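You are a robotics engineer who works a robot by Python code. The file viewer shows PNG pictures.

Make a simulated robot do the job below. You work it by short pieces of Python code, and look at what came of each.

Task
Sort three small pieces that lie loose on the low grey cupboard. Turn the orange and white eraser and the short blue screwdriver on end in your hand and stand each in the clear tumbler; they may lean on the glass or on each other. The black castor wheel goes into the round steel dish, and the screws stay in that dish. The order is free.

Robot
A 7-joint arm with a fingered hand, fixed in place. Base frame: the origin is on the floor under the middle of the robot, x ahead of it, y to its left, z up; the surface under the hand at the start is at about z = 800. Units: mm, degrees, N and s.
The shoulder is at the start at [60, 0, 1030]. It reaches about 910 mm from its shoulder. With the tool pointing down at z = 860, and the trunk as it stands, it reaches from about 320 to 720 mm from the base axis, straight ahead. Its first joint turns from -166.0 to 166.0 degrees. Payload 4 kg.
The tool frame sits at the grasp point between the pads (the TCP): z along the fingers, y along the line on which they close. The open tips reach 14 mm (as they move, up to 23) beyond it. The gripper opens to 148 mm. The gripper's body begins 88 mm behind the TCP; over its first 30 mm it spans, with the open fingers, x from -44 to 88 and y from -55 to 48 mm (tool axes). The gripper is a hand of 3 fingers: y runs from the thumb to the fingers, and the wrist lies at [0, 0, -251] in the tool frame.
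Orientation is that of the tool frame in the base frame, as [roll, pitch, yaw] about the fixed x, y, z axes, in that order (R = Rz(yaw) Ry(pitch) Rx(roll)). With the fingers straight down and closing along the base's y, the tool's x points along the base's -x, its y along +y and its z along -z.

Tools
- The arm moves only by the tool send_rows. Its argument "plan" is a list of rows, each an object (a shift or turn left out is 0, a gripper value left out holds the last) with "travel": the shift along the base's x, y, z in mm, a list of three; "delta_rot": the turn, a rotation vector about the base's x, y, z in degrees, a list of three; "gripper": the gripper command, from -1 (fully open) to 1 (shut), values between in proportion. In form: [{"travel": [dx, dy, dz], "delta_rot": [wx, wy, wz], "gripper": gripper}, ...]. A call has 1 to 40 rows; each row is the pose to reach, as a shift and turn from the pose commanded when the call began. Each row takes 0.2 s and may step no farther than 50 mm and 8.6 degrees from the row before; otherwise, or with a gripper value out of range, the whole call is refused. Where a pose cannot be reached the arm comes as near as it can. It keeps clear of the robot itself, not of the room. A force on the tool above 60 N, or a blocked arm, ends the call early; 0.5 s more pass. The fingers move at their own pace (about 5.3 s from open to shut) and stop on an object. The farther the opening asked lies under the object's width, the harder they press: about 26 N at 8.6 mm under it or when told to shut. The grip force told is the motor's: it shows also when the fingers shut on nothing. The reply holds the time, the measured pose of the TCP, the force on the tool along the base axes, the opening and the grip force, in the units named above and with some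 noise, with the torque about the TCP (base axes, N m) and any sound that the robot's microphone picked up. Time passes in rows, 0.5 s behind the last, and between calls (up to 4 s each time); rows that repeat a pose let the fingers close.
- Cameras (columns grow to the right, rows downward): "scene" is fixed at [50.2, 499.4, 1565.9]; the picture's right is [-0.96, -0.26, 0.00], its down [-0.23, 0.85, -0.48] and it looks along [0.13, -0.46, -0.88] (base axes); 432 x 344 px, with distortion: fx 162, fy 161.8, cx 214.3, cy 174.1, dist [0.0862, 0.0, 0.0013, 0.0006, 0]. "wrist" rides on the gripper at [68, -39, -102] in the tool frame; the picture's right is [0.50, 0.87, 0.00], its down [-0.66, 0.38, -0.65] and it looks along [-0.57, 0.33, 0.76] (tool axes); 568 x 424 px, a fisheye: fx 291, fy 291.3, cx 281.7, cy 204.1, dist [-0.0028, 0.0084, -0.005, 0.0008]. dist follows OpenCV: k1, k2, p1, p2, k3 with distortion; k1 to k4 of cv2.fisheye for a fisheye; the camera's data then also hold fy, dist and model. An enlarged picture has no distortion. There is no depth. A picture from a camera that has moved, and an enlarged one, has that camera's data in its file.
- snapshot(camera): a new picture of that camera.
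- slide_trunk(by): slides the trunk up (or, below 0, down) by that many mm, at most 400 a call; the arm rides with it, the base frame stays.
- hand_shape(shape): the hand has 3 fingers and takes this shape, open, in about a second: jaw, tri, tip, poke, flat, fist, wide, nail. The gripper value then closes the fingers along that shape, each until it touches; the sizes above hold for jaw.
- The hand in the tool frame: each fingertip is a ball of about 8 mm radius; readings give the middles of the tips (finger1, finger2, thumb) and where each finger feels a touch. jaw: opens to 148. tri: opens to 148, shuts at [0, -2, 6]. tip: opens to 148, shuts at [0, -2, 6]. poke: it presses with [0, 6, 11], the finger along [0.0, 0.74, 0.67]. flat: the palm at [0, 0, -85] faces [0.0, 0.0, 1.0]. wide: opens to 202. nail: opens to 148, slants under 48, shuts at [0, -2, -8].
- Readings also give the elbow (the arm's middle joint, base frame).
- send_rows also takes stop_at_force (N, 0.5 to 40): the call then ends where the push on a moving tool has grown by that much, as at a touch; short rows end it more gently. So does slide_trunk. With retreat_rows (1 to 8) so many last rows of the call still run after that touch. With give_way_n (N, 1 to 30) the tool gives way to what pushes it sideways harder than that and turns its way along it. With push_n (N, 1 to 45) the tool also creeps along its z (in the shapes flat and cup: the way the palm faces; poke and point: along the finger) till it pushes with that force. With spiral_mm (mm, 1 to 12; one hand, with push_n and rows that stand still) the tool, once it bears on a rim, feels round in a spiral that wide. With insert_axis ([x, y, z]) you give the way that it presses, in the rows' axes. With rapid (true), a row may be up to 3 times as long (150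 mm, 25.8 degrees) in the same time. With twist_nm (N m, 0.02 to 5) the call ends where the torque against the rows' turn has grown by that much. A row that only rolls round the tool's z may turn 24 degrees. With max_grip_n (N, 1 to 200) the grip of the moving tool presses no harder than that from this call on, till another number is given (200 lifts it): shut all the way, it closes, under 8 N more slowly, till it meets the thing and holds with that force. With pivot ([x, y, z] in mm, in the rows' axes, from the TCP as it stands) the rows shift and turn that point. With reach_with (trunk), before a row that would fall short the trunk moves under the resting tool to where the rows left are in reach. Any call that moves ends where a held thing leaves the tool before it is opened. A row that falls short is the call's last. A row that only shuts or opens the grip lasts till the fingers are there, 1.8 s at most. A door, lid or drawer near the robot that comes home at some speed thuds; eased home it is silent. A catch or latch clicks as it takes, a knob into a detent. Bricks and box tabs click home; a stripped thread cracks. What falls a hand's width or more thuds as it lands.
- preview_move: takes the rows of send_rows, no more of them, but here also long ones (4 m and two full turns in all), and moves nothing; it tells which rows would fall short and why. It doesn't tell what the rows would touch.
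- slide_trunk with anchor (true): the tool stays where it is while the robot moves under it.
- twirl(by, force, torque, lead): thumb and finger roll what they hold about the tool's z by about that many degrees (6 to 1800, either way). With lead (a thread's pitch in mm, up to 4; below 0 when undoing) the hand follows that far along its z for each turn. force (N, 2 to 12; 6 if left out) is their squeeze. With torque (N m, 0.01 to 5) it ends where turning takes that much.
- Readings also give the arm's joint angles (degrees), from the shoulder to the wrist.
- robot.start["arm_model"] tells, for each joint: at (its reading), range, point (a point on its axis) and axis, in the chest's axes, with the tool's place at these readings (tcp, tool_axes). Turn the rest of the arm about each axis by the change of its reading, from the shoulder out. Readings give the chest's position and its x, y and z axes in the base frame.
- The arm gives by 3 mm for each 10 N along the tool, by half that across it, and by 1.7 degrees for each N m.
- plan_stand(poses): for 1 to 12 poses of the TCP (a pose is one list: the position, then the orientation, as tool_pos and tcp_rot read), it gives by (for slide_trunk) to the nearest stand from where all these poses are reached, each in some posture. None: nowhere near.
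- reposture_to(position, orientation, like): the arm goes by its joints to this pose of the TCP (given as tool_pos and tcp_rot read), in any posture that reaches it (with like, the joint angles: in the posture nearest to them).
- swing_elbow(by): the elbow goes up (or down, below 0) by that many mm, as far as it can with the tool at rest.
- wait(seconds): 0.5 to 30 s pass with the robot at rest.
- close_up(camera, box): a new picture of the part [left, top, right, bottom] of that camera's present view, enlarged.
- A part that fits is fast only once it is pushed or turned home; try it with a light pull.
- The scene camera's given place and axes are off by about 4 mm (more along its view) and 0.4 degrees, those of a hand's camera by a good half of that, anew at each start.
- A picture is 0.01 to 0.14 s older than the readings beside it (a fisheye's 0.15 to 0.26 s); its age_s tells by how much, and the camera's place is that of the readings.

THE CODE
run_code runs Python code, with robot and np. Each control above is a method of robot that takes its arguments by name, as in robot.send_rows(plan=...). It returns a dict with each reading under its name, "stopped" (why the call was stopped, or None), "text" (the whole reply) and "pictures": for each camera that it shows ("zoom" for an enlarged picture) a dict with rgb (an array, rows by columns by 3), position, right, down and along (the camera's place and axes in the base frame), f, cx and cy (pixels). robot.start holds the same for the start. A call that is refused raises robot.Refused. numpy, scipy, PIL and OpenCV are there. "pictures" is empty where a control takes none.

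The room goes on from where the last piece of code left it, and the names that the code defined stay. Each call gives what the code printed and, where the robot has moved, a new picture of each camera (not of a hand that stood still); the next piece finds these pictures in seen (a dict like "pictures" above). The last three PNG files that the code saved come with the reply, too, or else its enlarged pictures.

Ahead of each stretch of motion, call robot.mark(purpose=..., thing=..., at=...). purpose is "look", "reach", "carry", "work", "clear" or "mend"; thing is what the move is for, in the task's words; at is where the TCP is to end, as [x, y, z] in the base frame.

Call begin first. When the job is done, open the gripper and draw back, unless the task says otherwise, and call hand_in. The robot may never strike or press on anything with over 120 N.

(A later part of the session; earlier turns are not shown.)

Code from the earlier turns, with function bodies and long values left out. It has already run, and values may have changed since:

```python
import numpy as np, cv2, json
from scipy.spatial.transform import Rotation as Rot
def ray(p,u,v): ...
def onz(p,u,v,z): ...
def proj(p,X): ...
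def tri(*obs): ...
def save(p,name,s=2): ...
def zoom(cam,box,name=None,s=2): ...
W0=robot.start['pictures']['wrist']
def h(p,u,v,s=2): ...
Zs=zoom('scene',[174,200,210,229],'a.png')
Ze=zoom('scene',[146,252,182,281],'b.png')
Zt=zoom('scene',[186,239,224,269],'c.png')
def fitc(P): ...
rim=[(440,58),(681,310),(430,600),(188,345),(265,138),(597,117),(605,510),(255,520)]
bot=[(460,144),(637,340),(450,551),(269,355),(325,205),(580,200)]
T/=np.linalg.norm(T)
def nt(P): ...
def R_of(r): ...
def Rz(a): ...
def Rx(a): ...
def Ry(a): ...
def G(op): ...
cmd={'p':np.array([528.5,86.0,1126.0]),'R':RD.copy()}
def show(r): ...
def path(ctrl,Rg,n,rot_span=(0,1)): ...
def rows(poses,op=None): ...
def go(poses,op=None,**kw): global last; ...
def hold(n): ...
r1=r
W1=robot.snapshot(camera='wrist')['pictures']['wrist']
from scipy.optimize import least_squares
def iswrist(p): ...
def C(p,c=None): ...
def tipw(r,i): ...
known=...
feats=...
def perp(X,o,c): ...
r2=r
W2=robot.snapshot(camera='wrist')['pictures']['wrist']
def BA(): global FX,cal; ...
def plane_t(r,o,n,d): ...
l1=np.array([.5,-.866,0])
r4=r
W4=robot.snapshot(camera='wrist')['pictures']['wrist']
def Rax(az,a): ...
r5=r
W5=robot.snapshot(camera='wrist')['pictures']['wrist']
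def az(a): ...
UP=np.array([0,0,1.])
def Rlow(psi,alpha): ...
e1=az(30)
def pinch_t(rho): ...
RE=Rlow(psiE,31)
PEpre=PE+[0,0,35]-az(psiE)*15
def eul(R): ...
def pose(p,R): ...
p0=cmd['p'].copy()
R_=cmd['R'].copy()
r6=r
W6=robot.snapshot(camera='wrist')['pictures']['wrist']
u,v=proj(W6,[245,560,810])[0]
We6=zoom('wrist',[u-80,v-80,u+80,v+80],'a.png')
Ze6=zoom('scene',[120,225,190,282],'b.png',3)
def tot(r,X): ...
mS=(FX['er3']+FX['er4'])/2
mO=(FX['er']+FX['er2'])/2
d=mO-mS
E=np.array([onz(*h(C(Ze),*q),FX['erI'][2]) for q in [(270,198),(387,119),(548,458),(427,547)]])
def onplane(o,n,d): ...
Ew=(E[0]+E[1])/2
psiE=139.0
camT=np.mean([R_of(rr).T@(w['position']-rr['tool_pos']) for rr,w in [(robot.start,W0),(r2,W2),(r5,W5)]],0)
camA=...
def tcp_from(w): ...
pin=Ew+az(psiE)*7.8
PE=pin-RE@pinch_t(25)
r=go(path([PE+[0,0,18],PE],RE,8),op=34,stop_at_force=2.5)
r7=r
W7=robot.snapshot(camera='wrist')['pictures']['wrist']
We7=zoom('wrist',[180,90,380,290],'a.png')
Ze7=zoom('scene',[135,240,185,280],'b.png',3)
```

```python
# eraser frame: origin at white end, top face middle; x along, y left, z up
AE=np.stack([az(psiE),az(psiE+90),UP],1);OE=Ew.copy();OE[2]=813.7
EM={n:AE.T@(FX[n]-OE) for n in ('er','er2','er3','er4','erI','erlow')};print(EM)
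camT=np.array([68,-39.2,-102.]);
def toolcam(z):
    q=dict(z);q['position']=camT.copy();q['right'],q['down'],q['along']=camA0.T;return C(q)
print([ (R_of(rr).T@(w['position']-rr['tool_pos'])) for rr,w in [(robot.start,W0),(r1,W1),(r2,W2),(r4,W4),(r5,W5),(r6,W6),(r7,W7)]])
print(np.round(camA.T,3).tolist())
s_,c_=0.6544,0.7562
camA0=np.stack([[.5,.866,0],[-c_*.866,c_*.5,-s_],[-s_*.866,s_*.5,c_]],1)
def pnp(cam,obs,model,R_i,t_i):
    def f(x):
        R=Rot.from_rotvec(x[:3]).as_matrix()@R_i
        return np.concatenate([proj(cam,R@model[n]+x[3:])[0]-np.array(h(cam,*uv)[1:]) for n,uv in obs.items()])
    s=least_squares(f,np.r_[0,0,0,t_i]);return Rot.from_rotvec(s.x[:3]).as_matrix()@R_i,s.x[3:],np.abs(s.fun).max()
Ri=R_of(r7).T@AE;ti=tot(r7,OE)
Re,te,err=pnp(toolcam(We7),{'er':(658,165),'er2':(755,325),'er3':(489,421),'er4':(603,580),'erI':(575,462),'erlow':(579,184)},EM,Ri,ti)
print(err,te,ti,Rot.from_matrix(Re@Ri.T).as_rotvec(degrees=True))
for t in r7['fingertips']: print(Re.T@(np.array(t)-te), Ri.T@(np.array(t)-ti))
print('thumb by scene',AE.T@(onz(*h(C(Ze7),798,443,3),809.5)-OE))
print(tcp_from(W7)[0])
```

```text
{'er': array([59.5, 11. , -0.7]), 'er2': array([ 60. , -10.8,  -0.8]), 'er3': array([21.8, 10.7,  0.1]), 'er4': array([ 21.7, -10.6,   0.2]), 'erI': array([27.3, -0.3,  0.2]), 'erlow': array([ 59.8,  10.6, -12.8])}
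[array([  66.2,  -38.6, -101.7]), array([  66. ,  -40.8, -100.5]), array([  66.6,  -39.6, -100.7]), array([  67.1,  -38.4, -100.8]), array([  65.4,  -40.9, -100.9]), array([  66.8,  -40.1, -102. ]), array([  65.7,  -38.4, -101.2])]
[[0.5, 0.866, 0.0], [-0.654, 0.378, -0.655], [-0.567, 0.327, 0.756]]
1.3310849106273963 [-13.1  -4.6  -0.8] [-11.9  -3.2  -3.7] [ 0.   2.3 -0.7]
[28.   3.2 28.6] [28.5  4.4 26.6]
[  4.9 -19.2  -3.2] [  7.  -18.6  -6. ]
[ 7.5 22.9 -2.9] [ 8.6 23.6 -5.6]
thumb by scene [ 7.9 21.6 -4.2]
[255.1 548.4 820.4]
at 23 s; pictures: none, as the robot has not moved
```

```python
camT=np.array([66.3,-39.5,-101.1]);camA0=camA.copy()
p0=cmd['p'].copy();R_=cmd['R'].copy()
dp=az(psiE)*0.6-az(psiE+90)*1.4
r=go([(p0+dp+[0,0,z],R_) for z in (0,-.7,-1.3,-1.3,-1.3)],op=18,max_grip_n=6)
r8=r
W8=robot.snapshot(camera='wrist')['pictures']['wrist']
We8=zoom('wrist',[180,90,380,290],'a.png')
Ze8=zoom('scene',[135,240,185,280],'b.png',3)
```

```text
clock: 24.4
tool_pos: [256.5, 550.1, 821.3]
tcp_rot: [139.7, -47.3, -172.6]
ft_force: [0.4, 0.6, -0.3]
mean force: [0.25, 0.04, -0.06]
moment: [0.0, -0.03, 0.0]
opening: 22.4
grip_force: 5.9
shape: jaw
fingertips: [[9.0, 4.5, 2.4], [-15.1, 10.9, 5.5], [0.1, -18.6, 5.8]]
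touch: [-, [-12.5, 6.2, 5.5], [-0.9, -14.0, 6.0]]
joint angles: [-26.7, 64.6, 35.5, 81.7, 36.8, 49.5, -61.1]
elbow: [332.0, 160.7, 1149.1]
joints allow a turn about the tool's z of: [250.0, -170.0]
trunk travel left (down, up): [-465.0, 125.0]
chest position: [-0.1, -0.4, 1030.1]
chest axes: [[1.0, 0.0, -0.0001], [0.0, 1.0, -0.0002], [0.0001, 0.0002, 1.0]]
at 24 s; pictures: scene, wrist, a.png, b.png
```

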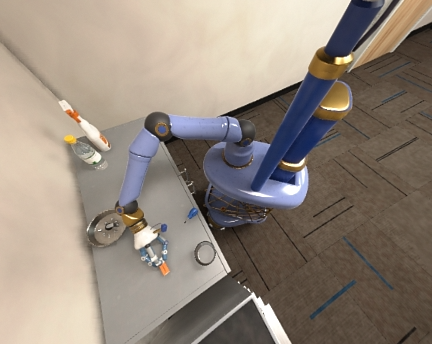

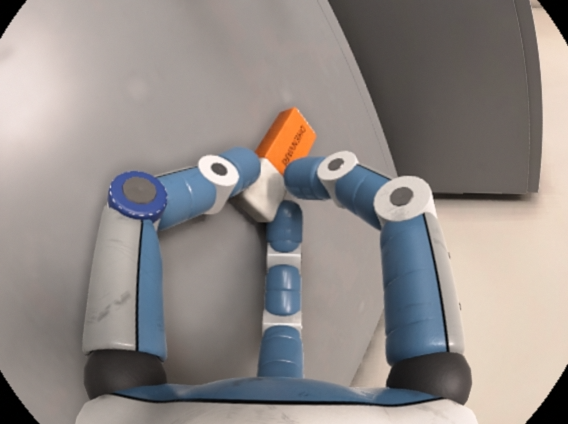

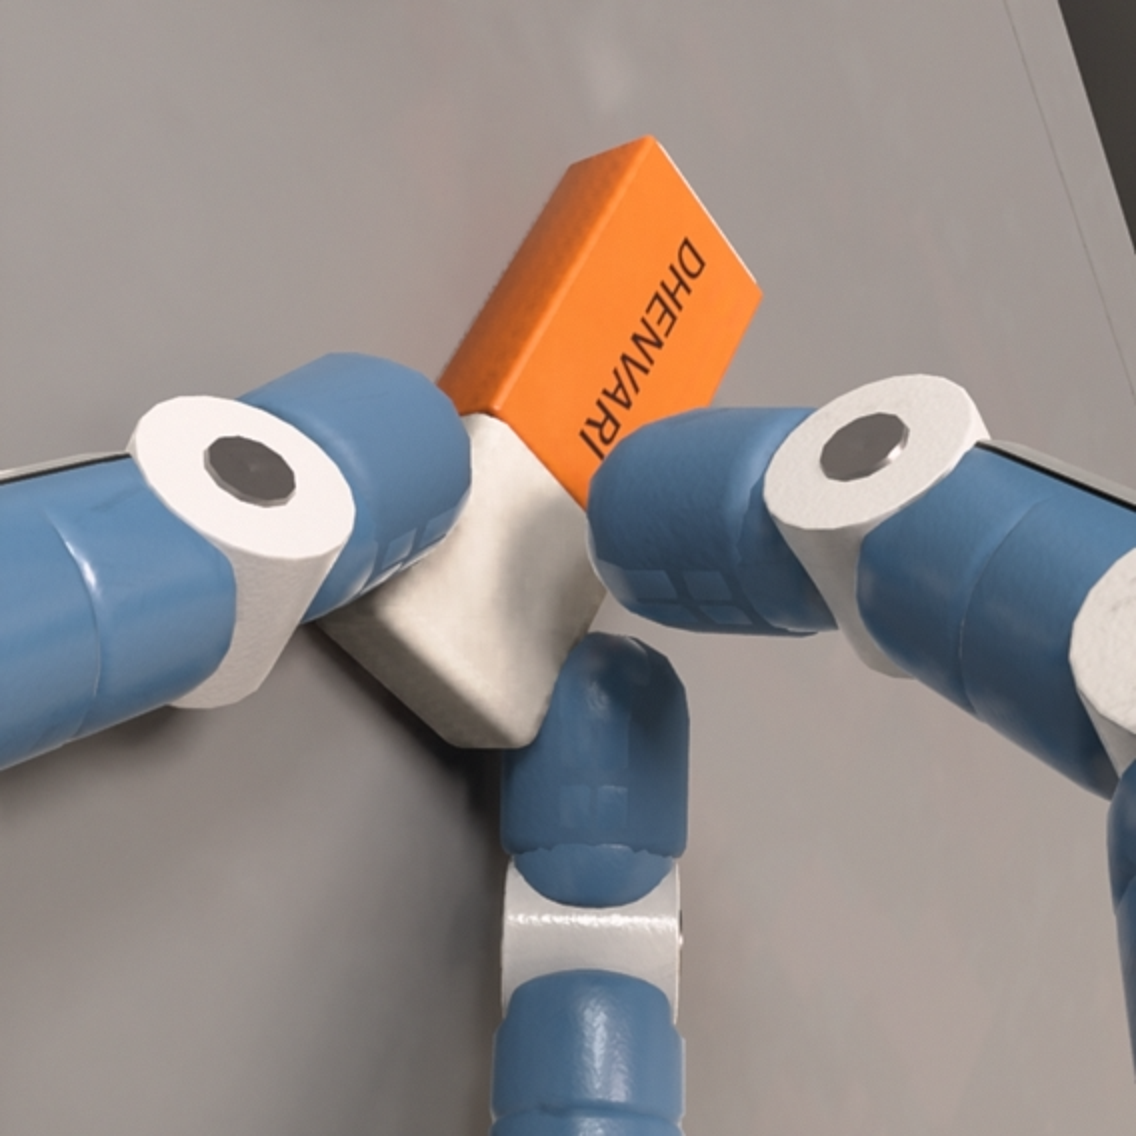

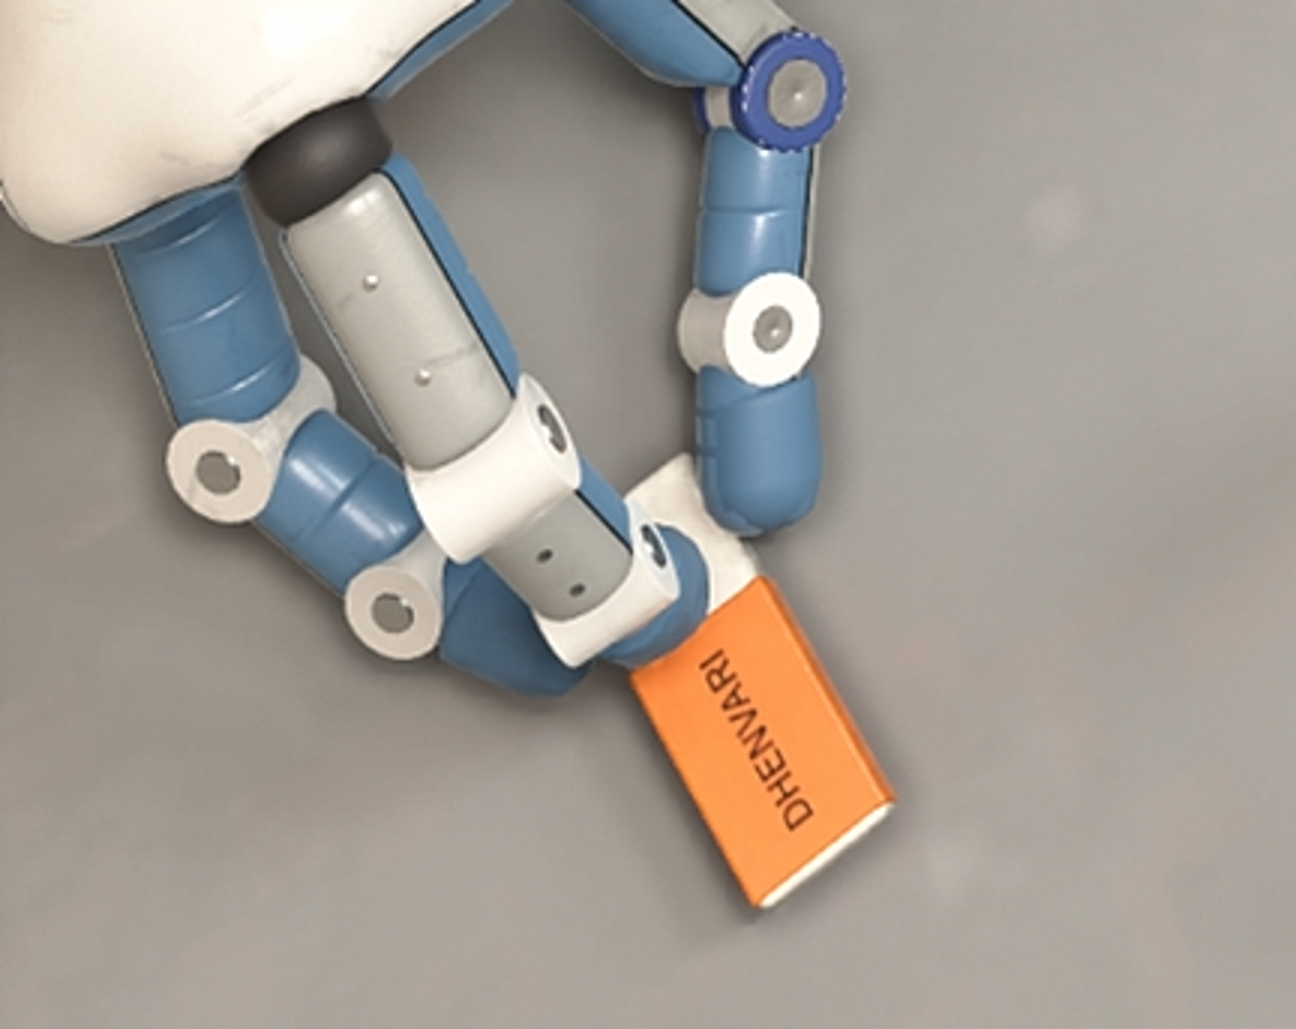

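```python
robot.mark(purpose='carry',thing='orange and white eraser',at=[95,475,890])
p0=cmd['p'].copy()
r=go(path([p0+[0,0,25],p0+[-10,-4,55]],Rlow(139,55),9,(.15,1)))
r9=r
W9=robot.snapshot(camera='wrist')['pictures']['wrist']
We9=zoom('wrist',[180,90,380,290],'a.png')
Ze9=zoom('scene',[130,240,190,290],'b.png',3)
```

```text
clock: 26.5
tool_pos: [245.8, 546.3, 876.8]
tcp_rot: [160.9, -29.9, 173.7]
ft_force: [0.5, -0.3, -0.3]
moment: [0.02, 0.0, -0.03]
opening: 22.5
grip_force: 5.3
shape: jaw
fingertips: [[9.0, 4.5, 2.4], [-17.5, 9.0, 5.3], [0.1, -18.6, 5.8]]
touch: [-, [-14.1, 4.9, 5.3], [-3.0, -13.5, 7.1]]
joint angles: [-42.3, 45.8, 22.7, 83.3, 24.6, 50.0, -36.3]
elbow: [244.0, 189.0, 1239.4]
joints allow a turn about the tool's z of: [230.0, -190.0]
trunk travel left (down, up): [-465.0, 125.0]
chest position: [-0.1, -0.3, 1030.1]
chest axes: [[1.0, 0.0, -0.0001], [0.0, 1.0, -0.0003], [0.0001, 0.0003, 1.0]]
at 26 s; pictures: scene, wrist, a.png, b.png
```

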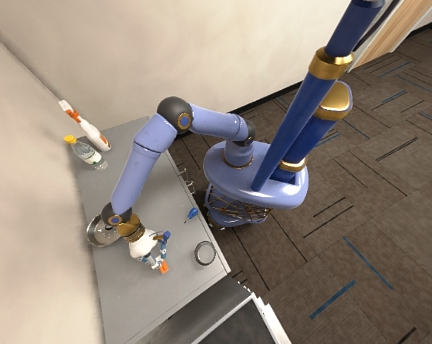

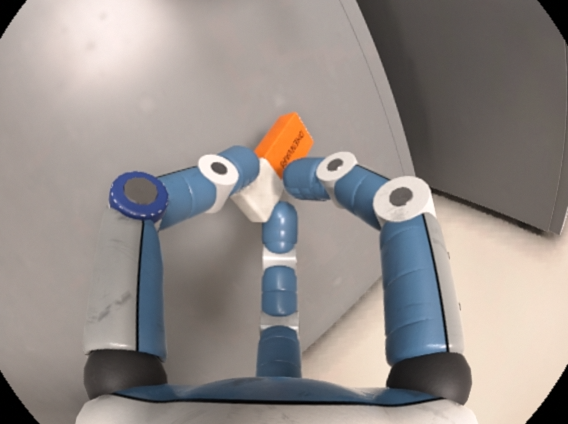

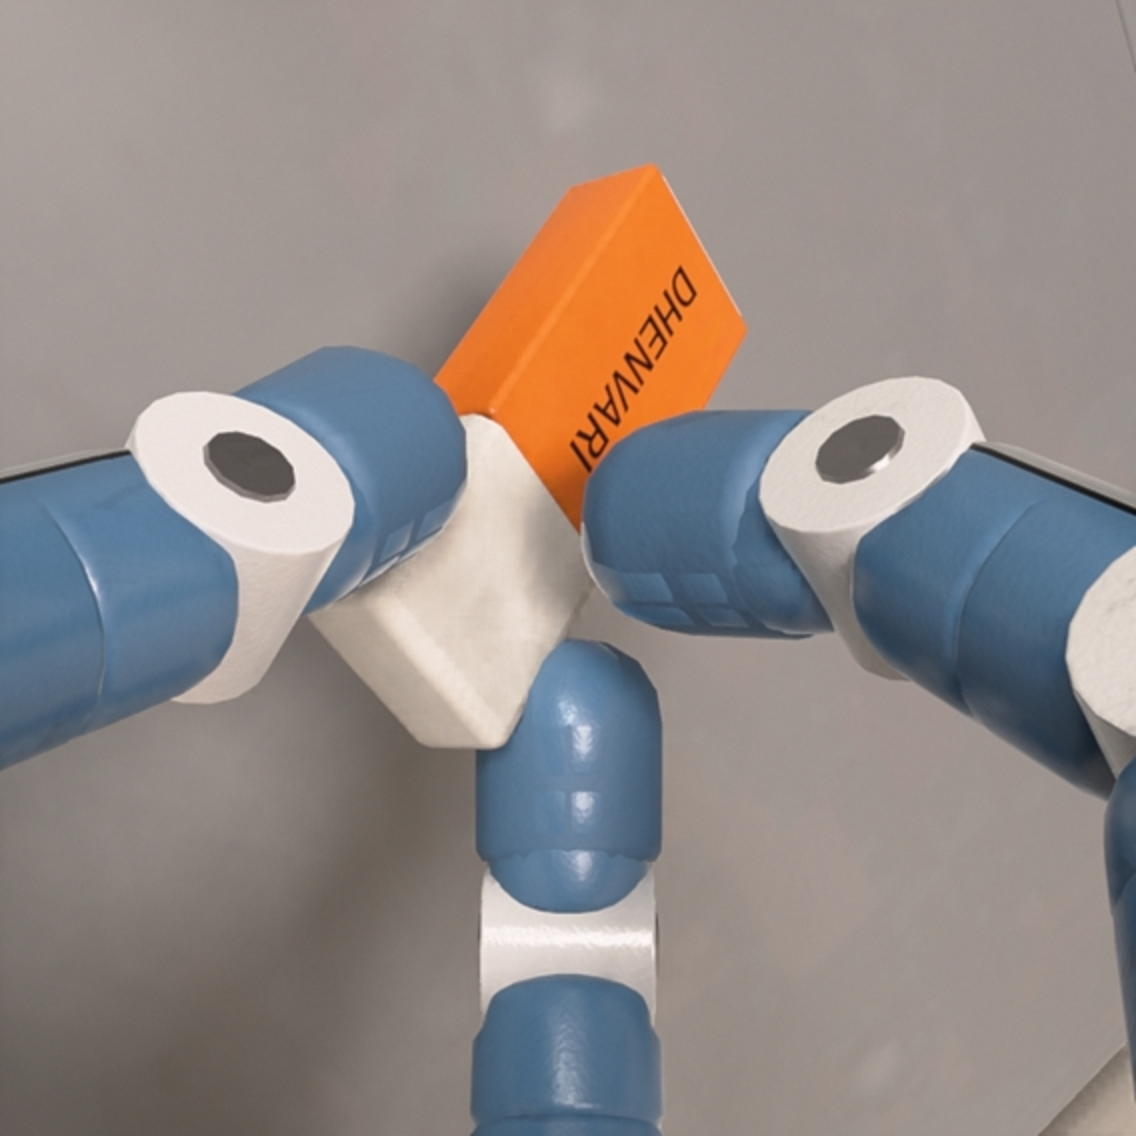

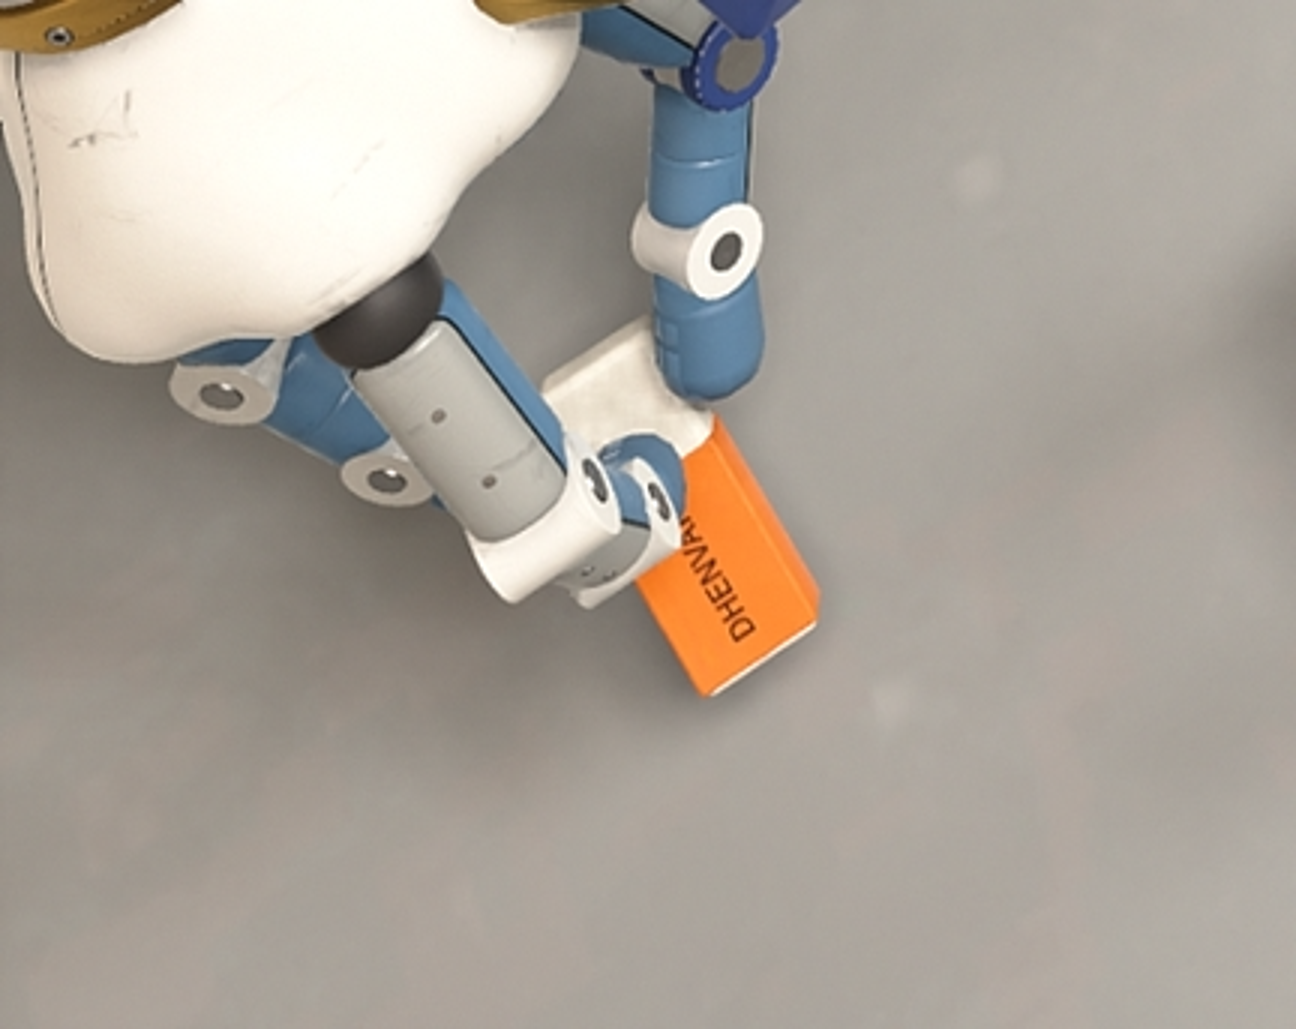

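```python
for z in (860,870,880,890,900): print('rim',z,fitc([onz(*h(C(Zt),*q),z) for q in rim]))
for z in (801,812): print('bot',z,fitc([onz(*h(C(Zt),*q),z) for q in bot]))
TC=np.r_[fitc([onz(*h(C(Zt),*q),810) for q in bot])[0],0]
Rt=Rlow(139,106)
pin=TC+az(319)*14+UP*965
Pt=pin-Rt@pinch_t(19.5)
P=path([[215,530,975],Pt+[25,12,5],Pt],Rt,14,(0,.9))
pv=robot.preview_move(plan=rows(P))['text'];print(pv)
if pv.startswith('every row'):
    r=go(P);r10=r
    W10=robot.snapshot(camera='wrist')['pictures']['wrist']
    We10=zoom('wrist',[180,20,400,240],'a.png')
    Ze10=zoom('scene',[170,222,240,282],'b.png',3)
```

```text
rim 860 (array([ 90.9, 480.6]), np.float64(41.75106305894792), np.float64(0.35970821900438205))
rim 870 (array([ 90.4, 480.9]), np.float64(41.15970793933845), np.float64(0.3546133715612324))
rim 880 (array([ 89.9, 481.3]), np.float64(40.56835281973216), np.float64(0.3495185241181065))
rim 890 (array([ 89.3, 481.6]), np.float64(39.9769977001201), np.float64(0.34442367667496226))
rim 900 (array([ 88.8, 481.9]), np.float64(39.38564258050829), np.float64(0.33932882923183466))
bot 801 (array([ 89.6, 481.7]), np.float64(33.767483437624186), np.float64(0.1218100067718358))
bot 812 (array([ 89.1, 482. ]), np.float64(33.28195285984821), np.float64(0.12005854421240568))
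every row is in reach
fingertips at the last pose, as now bent (base frame): [[86.0, 488.0, 964.0], [112.0, 487.0, 967.0], [90.0, 462.0, 966.0]]
clock: 29.6
tool_pos: [93.7, 481.6, 967.6]
tcp_rot: [-171.9, 13.9, 169.6]
ft_force: [0.3, 0.4, 0.0]
moment: [0.04, 0.0, -0.03]
opening: 22.1
grip_force: 6.5
shape: jaw
fingertips: [[9.0, 4.5, 2.4], [-16.4, 10.0, 6.0], [0.1, -18.6, 5.8]]
touch: [-, [-14.2, 5.2, 6.6], [-2.8, -14.2, 5.9]]
joint angles: [-88.3, 32.8, 5.7, 78.5, -14.6, 80.6, 18.7]
elbow: [62.7, 212.6, 1292.4]
joints allow a turn about the tool's z of: [120.0, -210.0]
trunk travel left (down, up): [-465.0, 125.0]
chest position: [-0.2, -0.4, 1030.1]
chest axes: [[1.0, 0.0, 0.0], [0.0, 1.0, -0.0002], [0.0, 0.0002, 1.0]]
at 30 s; pictures: scene, wrist, a.png, b.png
```

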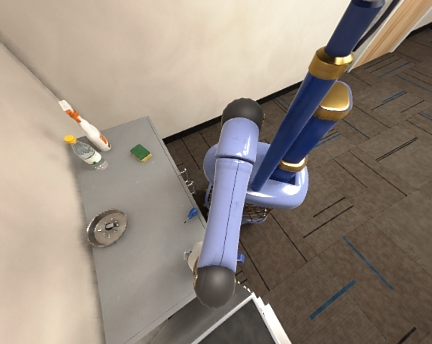

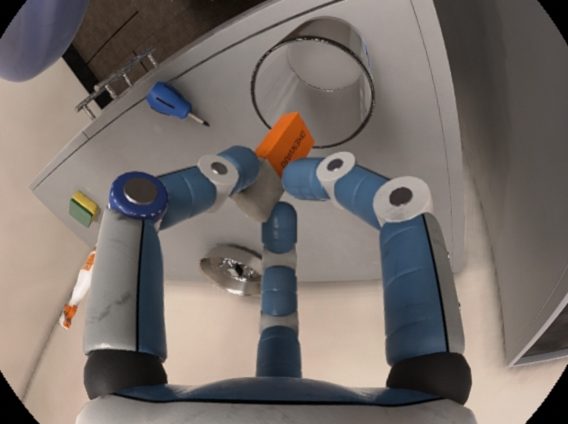

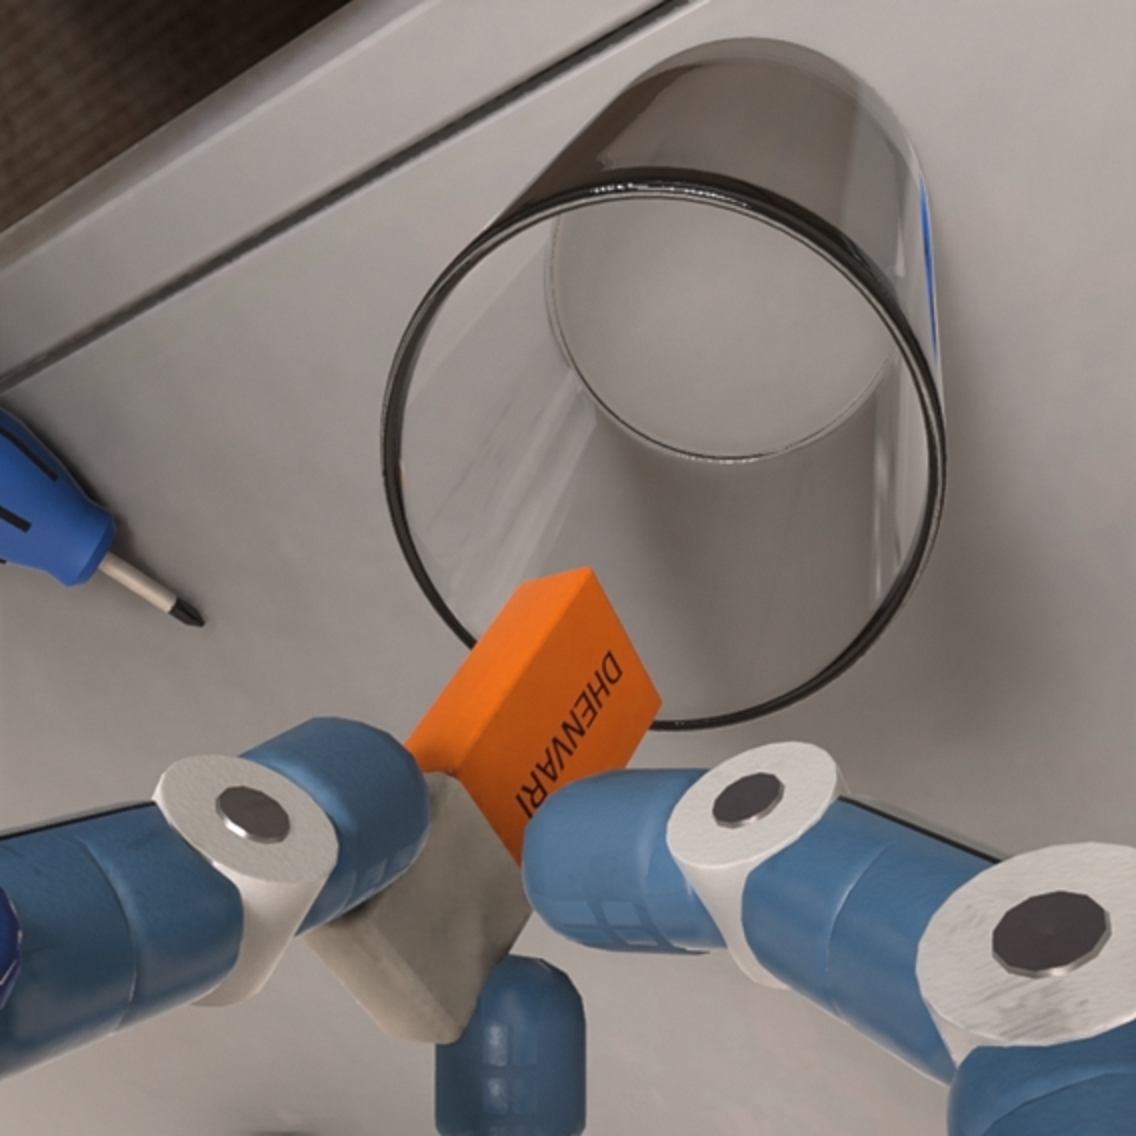

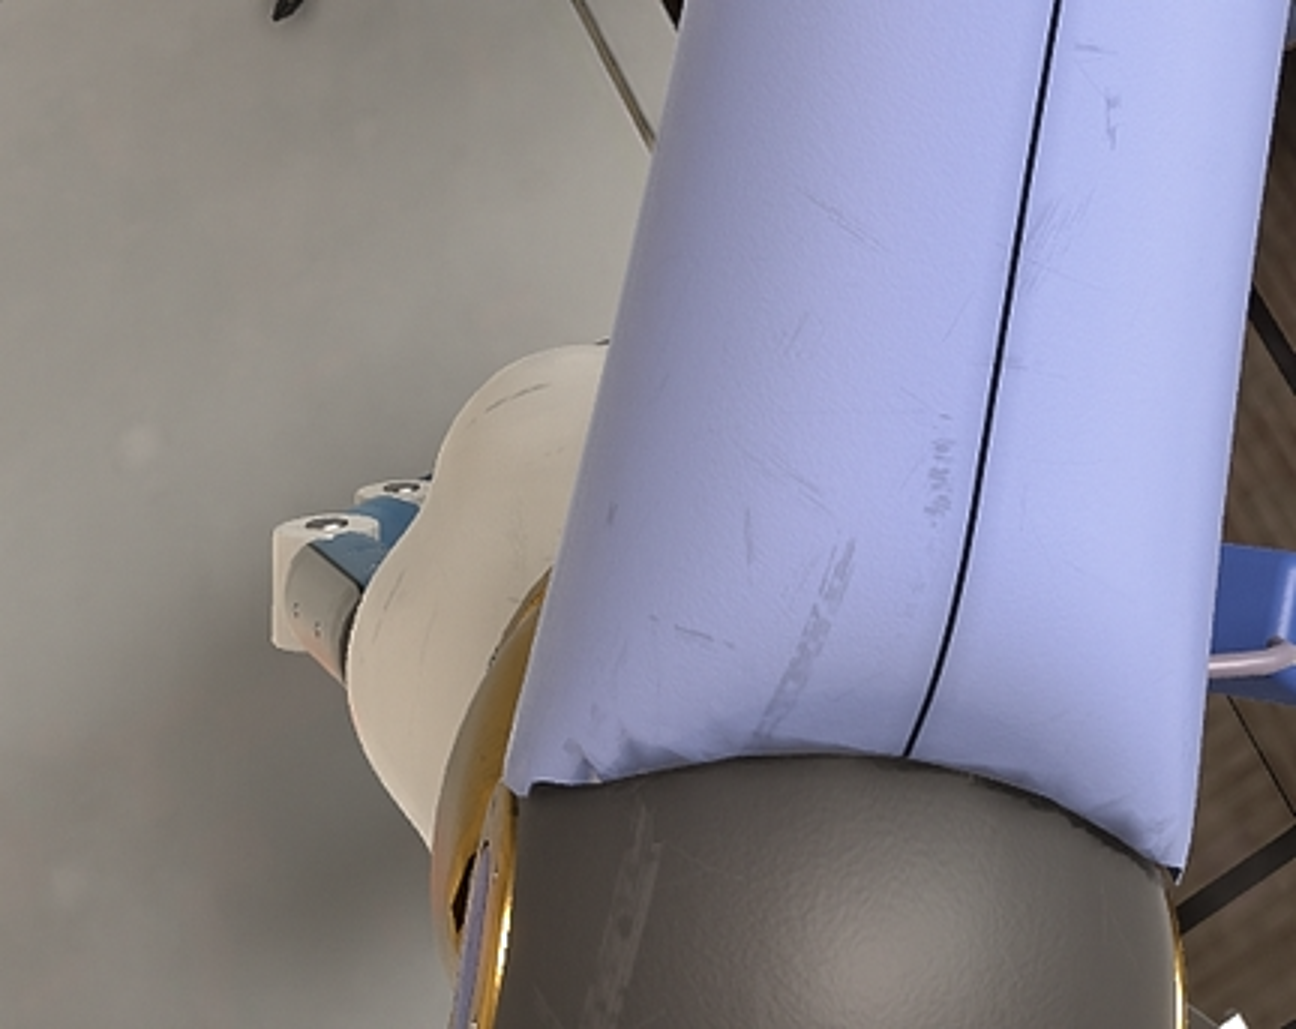

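```python
feats['sdtip'].append(h(We10,203,624))
feats['sdroot']=[h(Zs,352,424),h(We10,103,560)]
BA()
wrim_o=[(380,450),(946,450),(700,731),(425,295),(415,580),(880,632),(800,702)]
wrim_i=[(403,450),(650,198),(925,450),(700,718),(800,238),(500,250),(870,612)]
wbot=[(556,260),(720,455),(600,395),(850,405),(890,360),(570,345)]
wbase=[(755,37),(650,75),(850,68),(900,130)]
for z in (880,890,895,900,905,910):
    print(z,'o',fitc([onz(*h(C(We10),*q),z) for q in wrim_o]),'i',fitc([onz(*h(C(We10),*q),z) for q in wrim_i])[:2],'scene',fitc([onz(*h(C(Zt),*q),z) for q in rim])[:2])
for z in (801,806,811,816):
    print(z,'bot',fitc([onz(*h(C(We10),*q),z) for q in wbot]),'scene',fitc([onz(*h(C(Zt),*q),z) for q in bot])[:2])
print([np.linalg.norm(onz(*h(C(We10),*q),801)[:2]-TC[:2]) for q in wbase])
Re,te,err=pnp(C(We10),{'er':(588,567),'er2':(662,703),'er3':(450,773),'erI':(523,806),'erlow':(525,582)},EM,R_of(r10)@Ri,R_of(r10)@ti+r10['tool_pos'])
print(err,te,np.round(AE.T@Re,3).tolist())
u,v=proj(W10,[195,345,815])[0]
Ws10=zoom('wrist',[u-50,v-50,u+50,v+50],'a.png')
Wb10=zoom('wrist',[270,5,385,110],'b.png')
```

```text
cal [2.54, -1.7, 0.01, 0.24, -0.03, -0.28, -3.8, 2.26, -1.66, -0.75, 0.36, -0.27]
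known [1.4, 0.4, 1.2, 0.8, 2.1, 1.2, 1.0, 0.8, 0.9, 1.2, 0.3]
axle [445.2 192.7 817. ] [0.2, 0.9, 1.2, 0.5]
stem [417.5 164.8 807.5] [0.3, 0.8, 1.0, 0.4]
cA [435.5 172.9 816.5] [0.7, 1.1, 1.0, 0.4]
cB [425.5 182.9 817.4] [0.2, 1.0, 1.1, 0.6]
cAlow [435.9 172.9 800.4] [1.0, 1.2, 0.4]
cBlow [425.5 182.8 800.5] [0.1, 0.9, 1.0, 0.7]
sdtip [219.2 389.7 801.2] [0.7, 1.3, 1.3]
spot1 [498.9 125.4 800.2] [1.0, 1.1]
spot2 [258.3 315.3 800. ] [0.4, 1.0, 2.2]
er [210.5 574.3 812.4] [0.2, 1.7, 0.1]
ax5 [515.  483.9 835.5] [0.5, 0.4]
sc2 [479.5 491.5 814.2] [0.7, 0.5]
er2 [224.5 591.1 812.4] [0.2, 0.3]
er3 [239.1 549.7 813.3] [0.2, 0.3]
er4 [253.2 565.8 813.5] [0.2, 0.2]
erI [242.2 561.7 813.5] [0.2, 0.3]
erlow [210.5 574.6 800.7] [0.3, 0.4]
spot3 [195.  584.7 796.8] [0.6, 1.2]
tdip [259.5 500.3 854.6] [0.3, 0.2]
tpip [270.  468.4 862.6] [0.3, 0.2]
fdip [253.6 542.5 900.8] [0.1, 0.1]
fpip [269.6 527.6 926. ] [0.2, 0.1]
sdroot [208.  363.6 804.5] [0.1, 0.3]
880 o (array([ 92.2, 482.2]), np.float64(42.34942388807095), np.float64(0.31567789383603273)) i (array([ 91.5, 482.4]), np.float64(39.4117790989098)) scene (array([ 89.6, 481.3]), np.float64(40.5837133817402))
890 o (array([ 86.8, 481.9]), np.float64(39.910440635892904), np.float64(0.2974974081182267)) i (array([ 86., 482.]), np.float64(37.14198035465482)) scene (array([ 89.1, 481.6]), np.float64(39.99234918830133))
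895 o (array([ 84. , 481.7]), np.float64(38.690949009800974), np.float64(0.2884071652593243)) i (array([ 83.3, 481.9]), np.float64(36.00708098252368)) scene (array([ 88.8, 481.8]), np.float64(39.69666709158213))
900 o (array([ 81.3, 481.5]), np.float64(37.47145738371217), np.float64(0.2793169224004477)) i (array([ 80.6, 481.7]), np.float64(34.872181610396886)) scene (array([ 88.6, 481.9]), np.float64(39.400984994866036))
905 o (array([ 78.5, 481.4]), np.float64(36.25196575761877), np.float64(0.2702266795415449)) i (array([ 77.9, 481.5]), np.float64(33.73728223826798)) scene (array([ 88.3, 482.1]), np.float64(39.105302898140096))
910 o (array([ 75.8, 481.2]), np.float64(35.03247413152943), np.float64(0.2611364366826538)) i (array([ 75.2, 481.4]), np.float64(32.60238286614075)) scene (array([ 88. , 482.2]), np.float64(38.80962080142472))
801 bot (array([ 87.7, 482.3]), np.float64(34.07983982293962), np.float64(0.1739902936847841)) scene (array([ 89.4, 481.7]), np.float64(33.77896324862922))
806 bot (array([ 85.9, 482.2]), np.float64(33.40535363949449), np.float64(0.1705467901425855)) scene (array([ 89.1, 481.9]), np.float64(33.55826439936686))
811 bot (array([ 84.1, 482.1]), np.float64(32.73086745606233), np.float64(0.16710328660033724)) scene (array([ 88.9, 482. ]), np.float64(33.33756555009865))
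816 bot (array([ 82.4, 482. ]), np.float64(32.056381272628066), np.float64(0.1636597830581061)) scene (array([ 88.7, 482.1]), np.float64(33.116866700841605))
[np.float64(38.417682125414316), np.float64(36.51234430658053), np.float64(38.6823678965573), np.float64(37.70205749437963)]
1.7169899103792545 [104.2 475.7 972.3] [[0.284, 0.03, 0.958], [0.007, 0.999, -0.034], [-0.959, 0.016, 0.284]]
at 30 s; pictures: a.png, b.png
```

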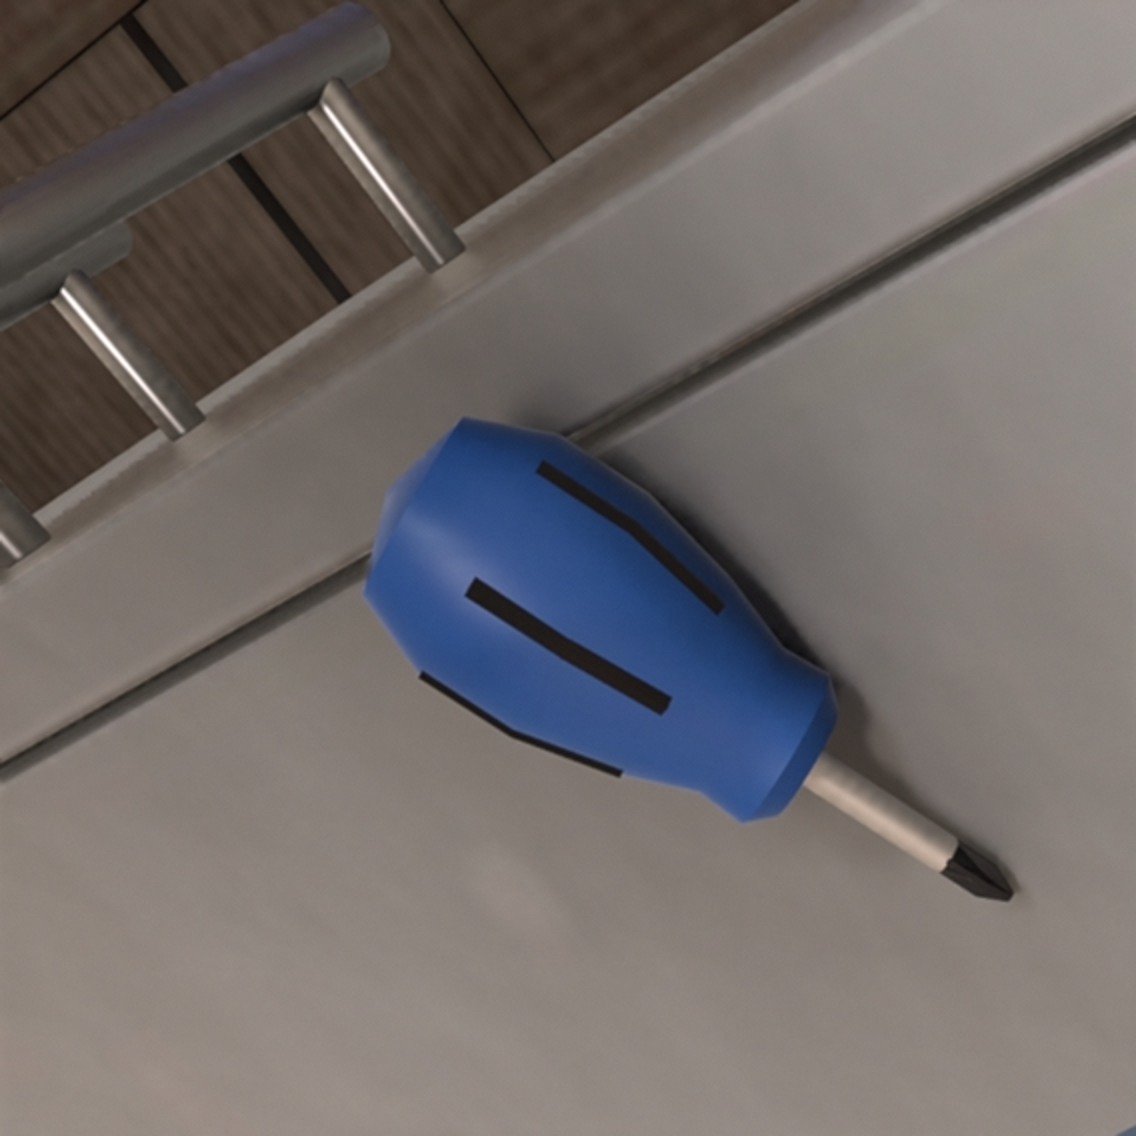

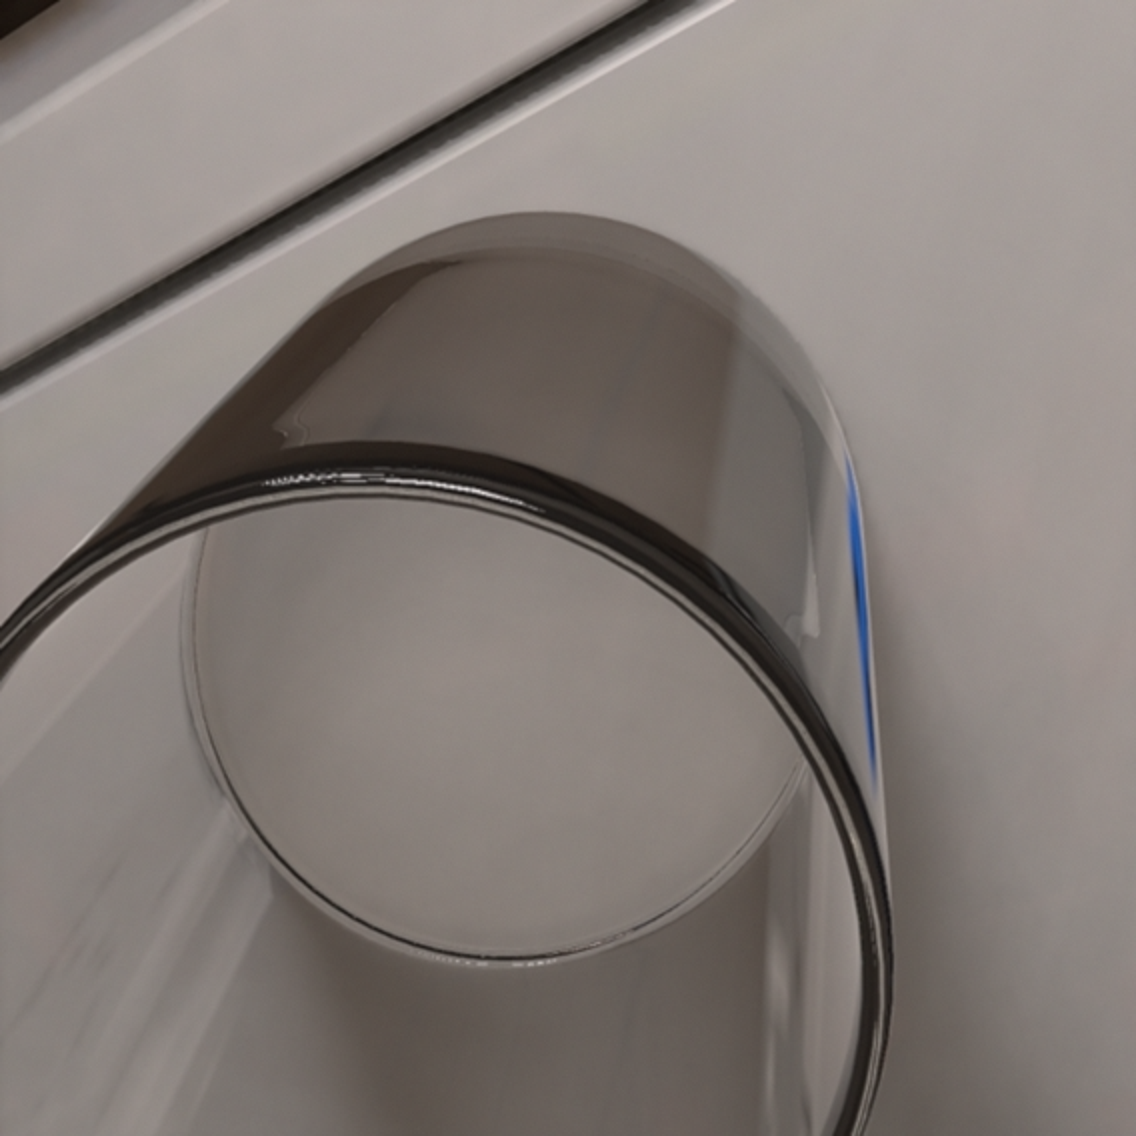

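```python
def finger_pts(rho):
    out=[]
    for i,a in enumerate((30,150,270)):
        e=az(a);rr=rho[i] if hasattr(rho,'__len__') else rho
        if i<2: J=[(rr,6),(36.4+(rr-19.3)*.8,-10.4),(49.3+(rr-19.3)*.5,-41.5),(37,-90)]
        else: J=[(rr,6),(30+(rr-19.5)*.87,-14.7),(50+(rr-19.5)*.6,-43.5),(37,-90)]
        J=[e*a_+UP*b_ for a_,b_ in J]
        out.append(np.concatenate([np.linspace(J[k],J[k+1],12) for k in range(3)]))
    return out
def rimclear(p,R,rho,cen,zr=890):
    o=[]
    for F in finger_pts(rho):
        W=F@R.T+p;rr=np.linalg.norm(W[:,:2]-cen[:2],axis=1)
        o.append(float((np.hypot(rr-38.7,np.maximum(W[:,2]-(zr-1.2),0))-1.3-8.6).min()))
    return np.array(o)
for off in (14,17,20,22,24):
    for z in np.arange(905,870,-.5):
        p=TC+az(319)*off+UP*z-Rt@pinch_t(19.3)
        c=rimclear(p,Rt,23,TC)
        if c.min()<0.5: print(off,z,c,rimclear(p,Rt,[11,19.3,18.6],TC));break
Pc,Rc=tcp_from(W10);print(cmd['p'],Pc,r10['tool_pos'],Rot.from_matrix(Rc@Rt.T).as_rotvec(degrees=True))
pin_t=(np.array(r10['fingertips'][1])+r10['fingertips'][2])/2
pw=Pc+Rc@pin_t;print(pin_t,pinch_t(19.3),pw,(pw-[86.6,482,0])@az(319),(pw-[86.6,482,0])@az(49),Re.T@(pw-te))
```

```text
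14 897.5 [0.2 6.3 6.3] [7.2 8.8 9.7]
17 896.0 [0.4 3.8 3.8] [8.1 6.4 7.2]
20 894.0 [0.4 0.9 0.9] [9.  3.5 4.3]
22 895.0 [2.5 0.3 0.3] [11.1  2.8  3.3]
24 896.5 [5.  0.3 0.3] [13.6  2.3  2.7]
[ 91.4 480.  968.1] [ 91.5 483.1 968.7] [93.7, 481.6, 967.6] [-0.  -0.  -0.3]
[-8.1 -4.3  5.9] [-8.4 -4.8  6. ] [ 99.6 476.5 965.6] 13.465322552829775 4.3618560583079855 [7.5 2.4 1.8]
at 30 s; pictures: none, as the robot has not moved
```

```python
p1=cmd['p']+az(319)*8-az(49)*3.8
robot.mark(purpose='carry',thing='orange and white eraser',at=[96,474,899])
r=go(path([p1-UP*25,p1-UP*58],Rt,8),stop_at_force=3);r11=r
W11=robot.snapshot(camera='wrist')['pictures']['wrist']
We11=zoom('wrist',[170,25,400,255],'a.png')
```

```text
clock: 32.5
tool_pos: [97.0, 474.3, 911.8]
tcp_rot: [-171.9, 13.8, 169.6]
ft_force: [0.3, 0.4, 0.0]
moment: [-0.02, -0.03, 0.0]
opening: 22.4
grip_force: 5.2
shape: jaw
fingertips: [[9.0, 4.5, 2.4], [-16.4, 10.0, 6.0], [0.1, -18.6, 5.8]]
touch: [-, [-13.8, 5.1, 5.0], [-1.6, -13.6, 5.4]]
joint angles: [-87.9, 35.0, 5.6, 85.7, -15.5, 71.5, 20.6]
elbow: [61.7, 223.3, 1285.5]
joints allow a turn about the tool's z of: [120.0, -220.0]
trunk travel left (down, up): [-465.0, 125.0]
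chest position: [-0.3, -0.4, 1030.1]
chest axes: [[1.0, 0.0, 0.0001], [0.0, 1.0, -0.0002], [-0.0001, 0.0002, 1.0]]
at 33 s; pictures: scene, wrist, a.png
```

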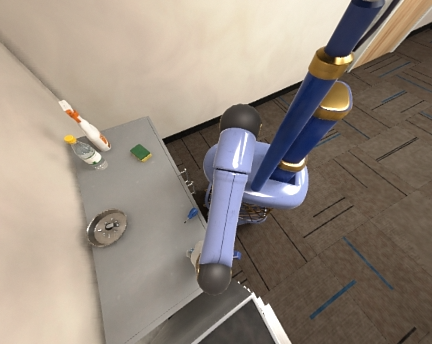

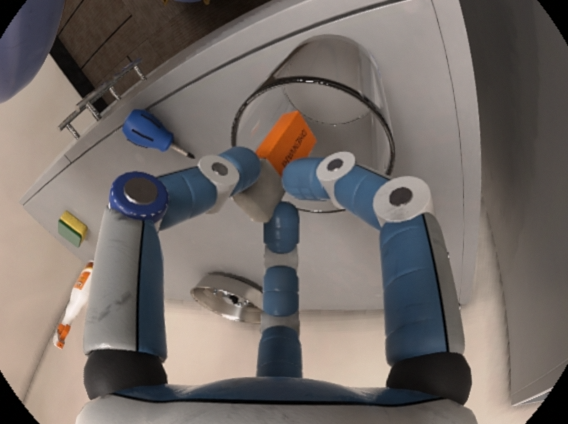

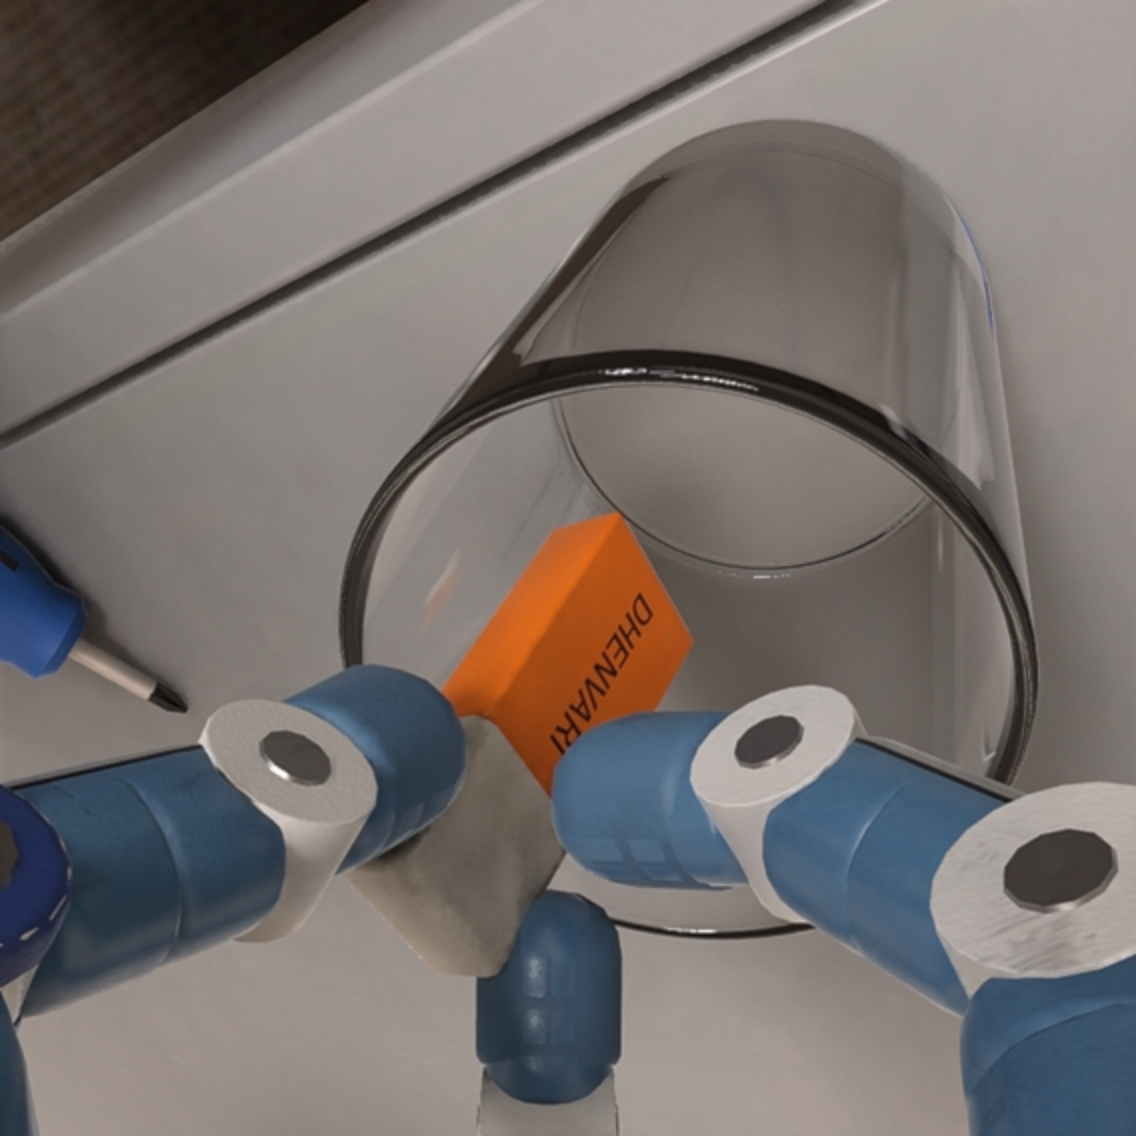

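```python
o11=[(338,620),(1039,680),(720,938),(385,480),(1015,785),(620,925),(355,535)]
b11=[(565,420),(770,567),(640,525),(900,527)]
Pc,Rc=tcp_from(W11);pw=Pc+Rc@pin_t;print(Pc,pw,cmd['p'])
for z in (884,887,890,893):
    c,rr,e=fitc([onz(*h(C(We11),*q),z) for q in o11]);d=pw-np.r_[c,z];print(z,c,rr,e,'rad',d@az(319),'lat',d@az(49),'up',d[2])
for z in (801,806): print(z,fitc([onz(*h(C(We11),*q),z) for q in b11]))
Re,te,err=pnp(C(We11),{'er':(618,512),'er2':(693,642),'er3':(482,713),'erI':(557,746),'erlow':(554,529)},{k:v*0.97 for k,v in EM.items()},R_of(r11)@Ri,R_of(r11)@ti+r11['tool_pos'])
print(err,te,np.round(AE.T@Re,3).tolist(),Re.T@(pw-te))
```

```text
[ 95.5 475.2 911.6] [103.6 468.5 908.5] [ 95.  471.8 910.1]
884 [ 93.4 484.2] 42.24024588614407 0.05842410855215934 rad 18.008770272668286 lat -5.091182371183736 up 24.482381137009725
887 [ 90.9 483.8] 41.11522207366665 0.056868044851189695 rad 19.589930567940264 lat -3.171721070879625 up 21.482381137009725
890 [ 88.5 483.3] 39.99019826118988 0.05531198115022081 rad 21.171090863214033 lat -1.2522597705748635 up 18.482381137009725
893 [ 86.  482.9] 38.86517444871944 0.053755917449258395 rad 22.752251158486892 lat 0.6672015297297105 up 15.482381137009725
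801 (array([ 88.3, 484. ]), np.float64(36.16839159093804), np.float64(0.06205051792748931))
806 (array([ 86.1, 483.6]), np.float64(35.24402256785102), np.float64(0.06046466978392603))
1.1462813427820038 [102.5 468.2 919.8] [[0.28, -0.002, 0.96], [0.012, 1.0, -0.002], [-0.96, 0.012, 0.28]] [10.6 -1.1 -3.8]
at 33 s; pictures: none, as the robot has not moved
```

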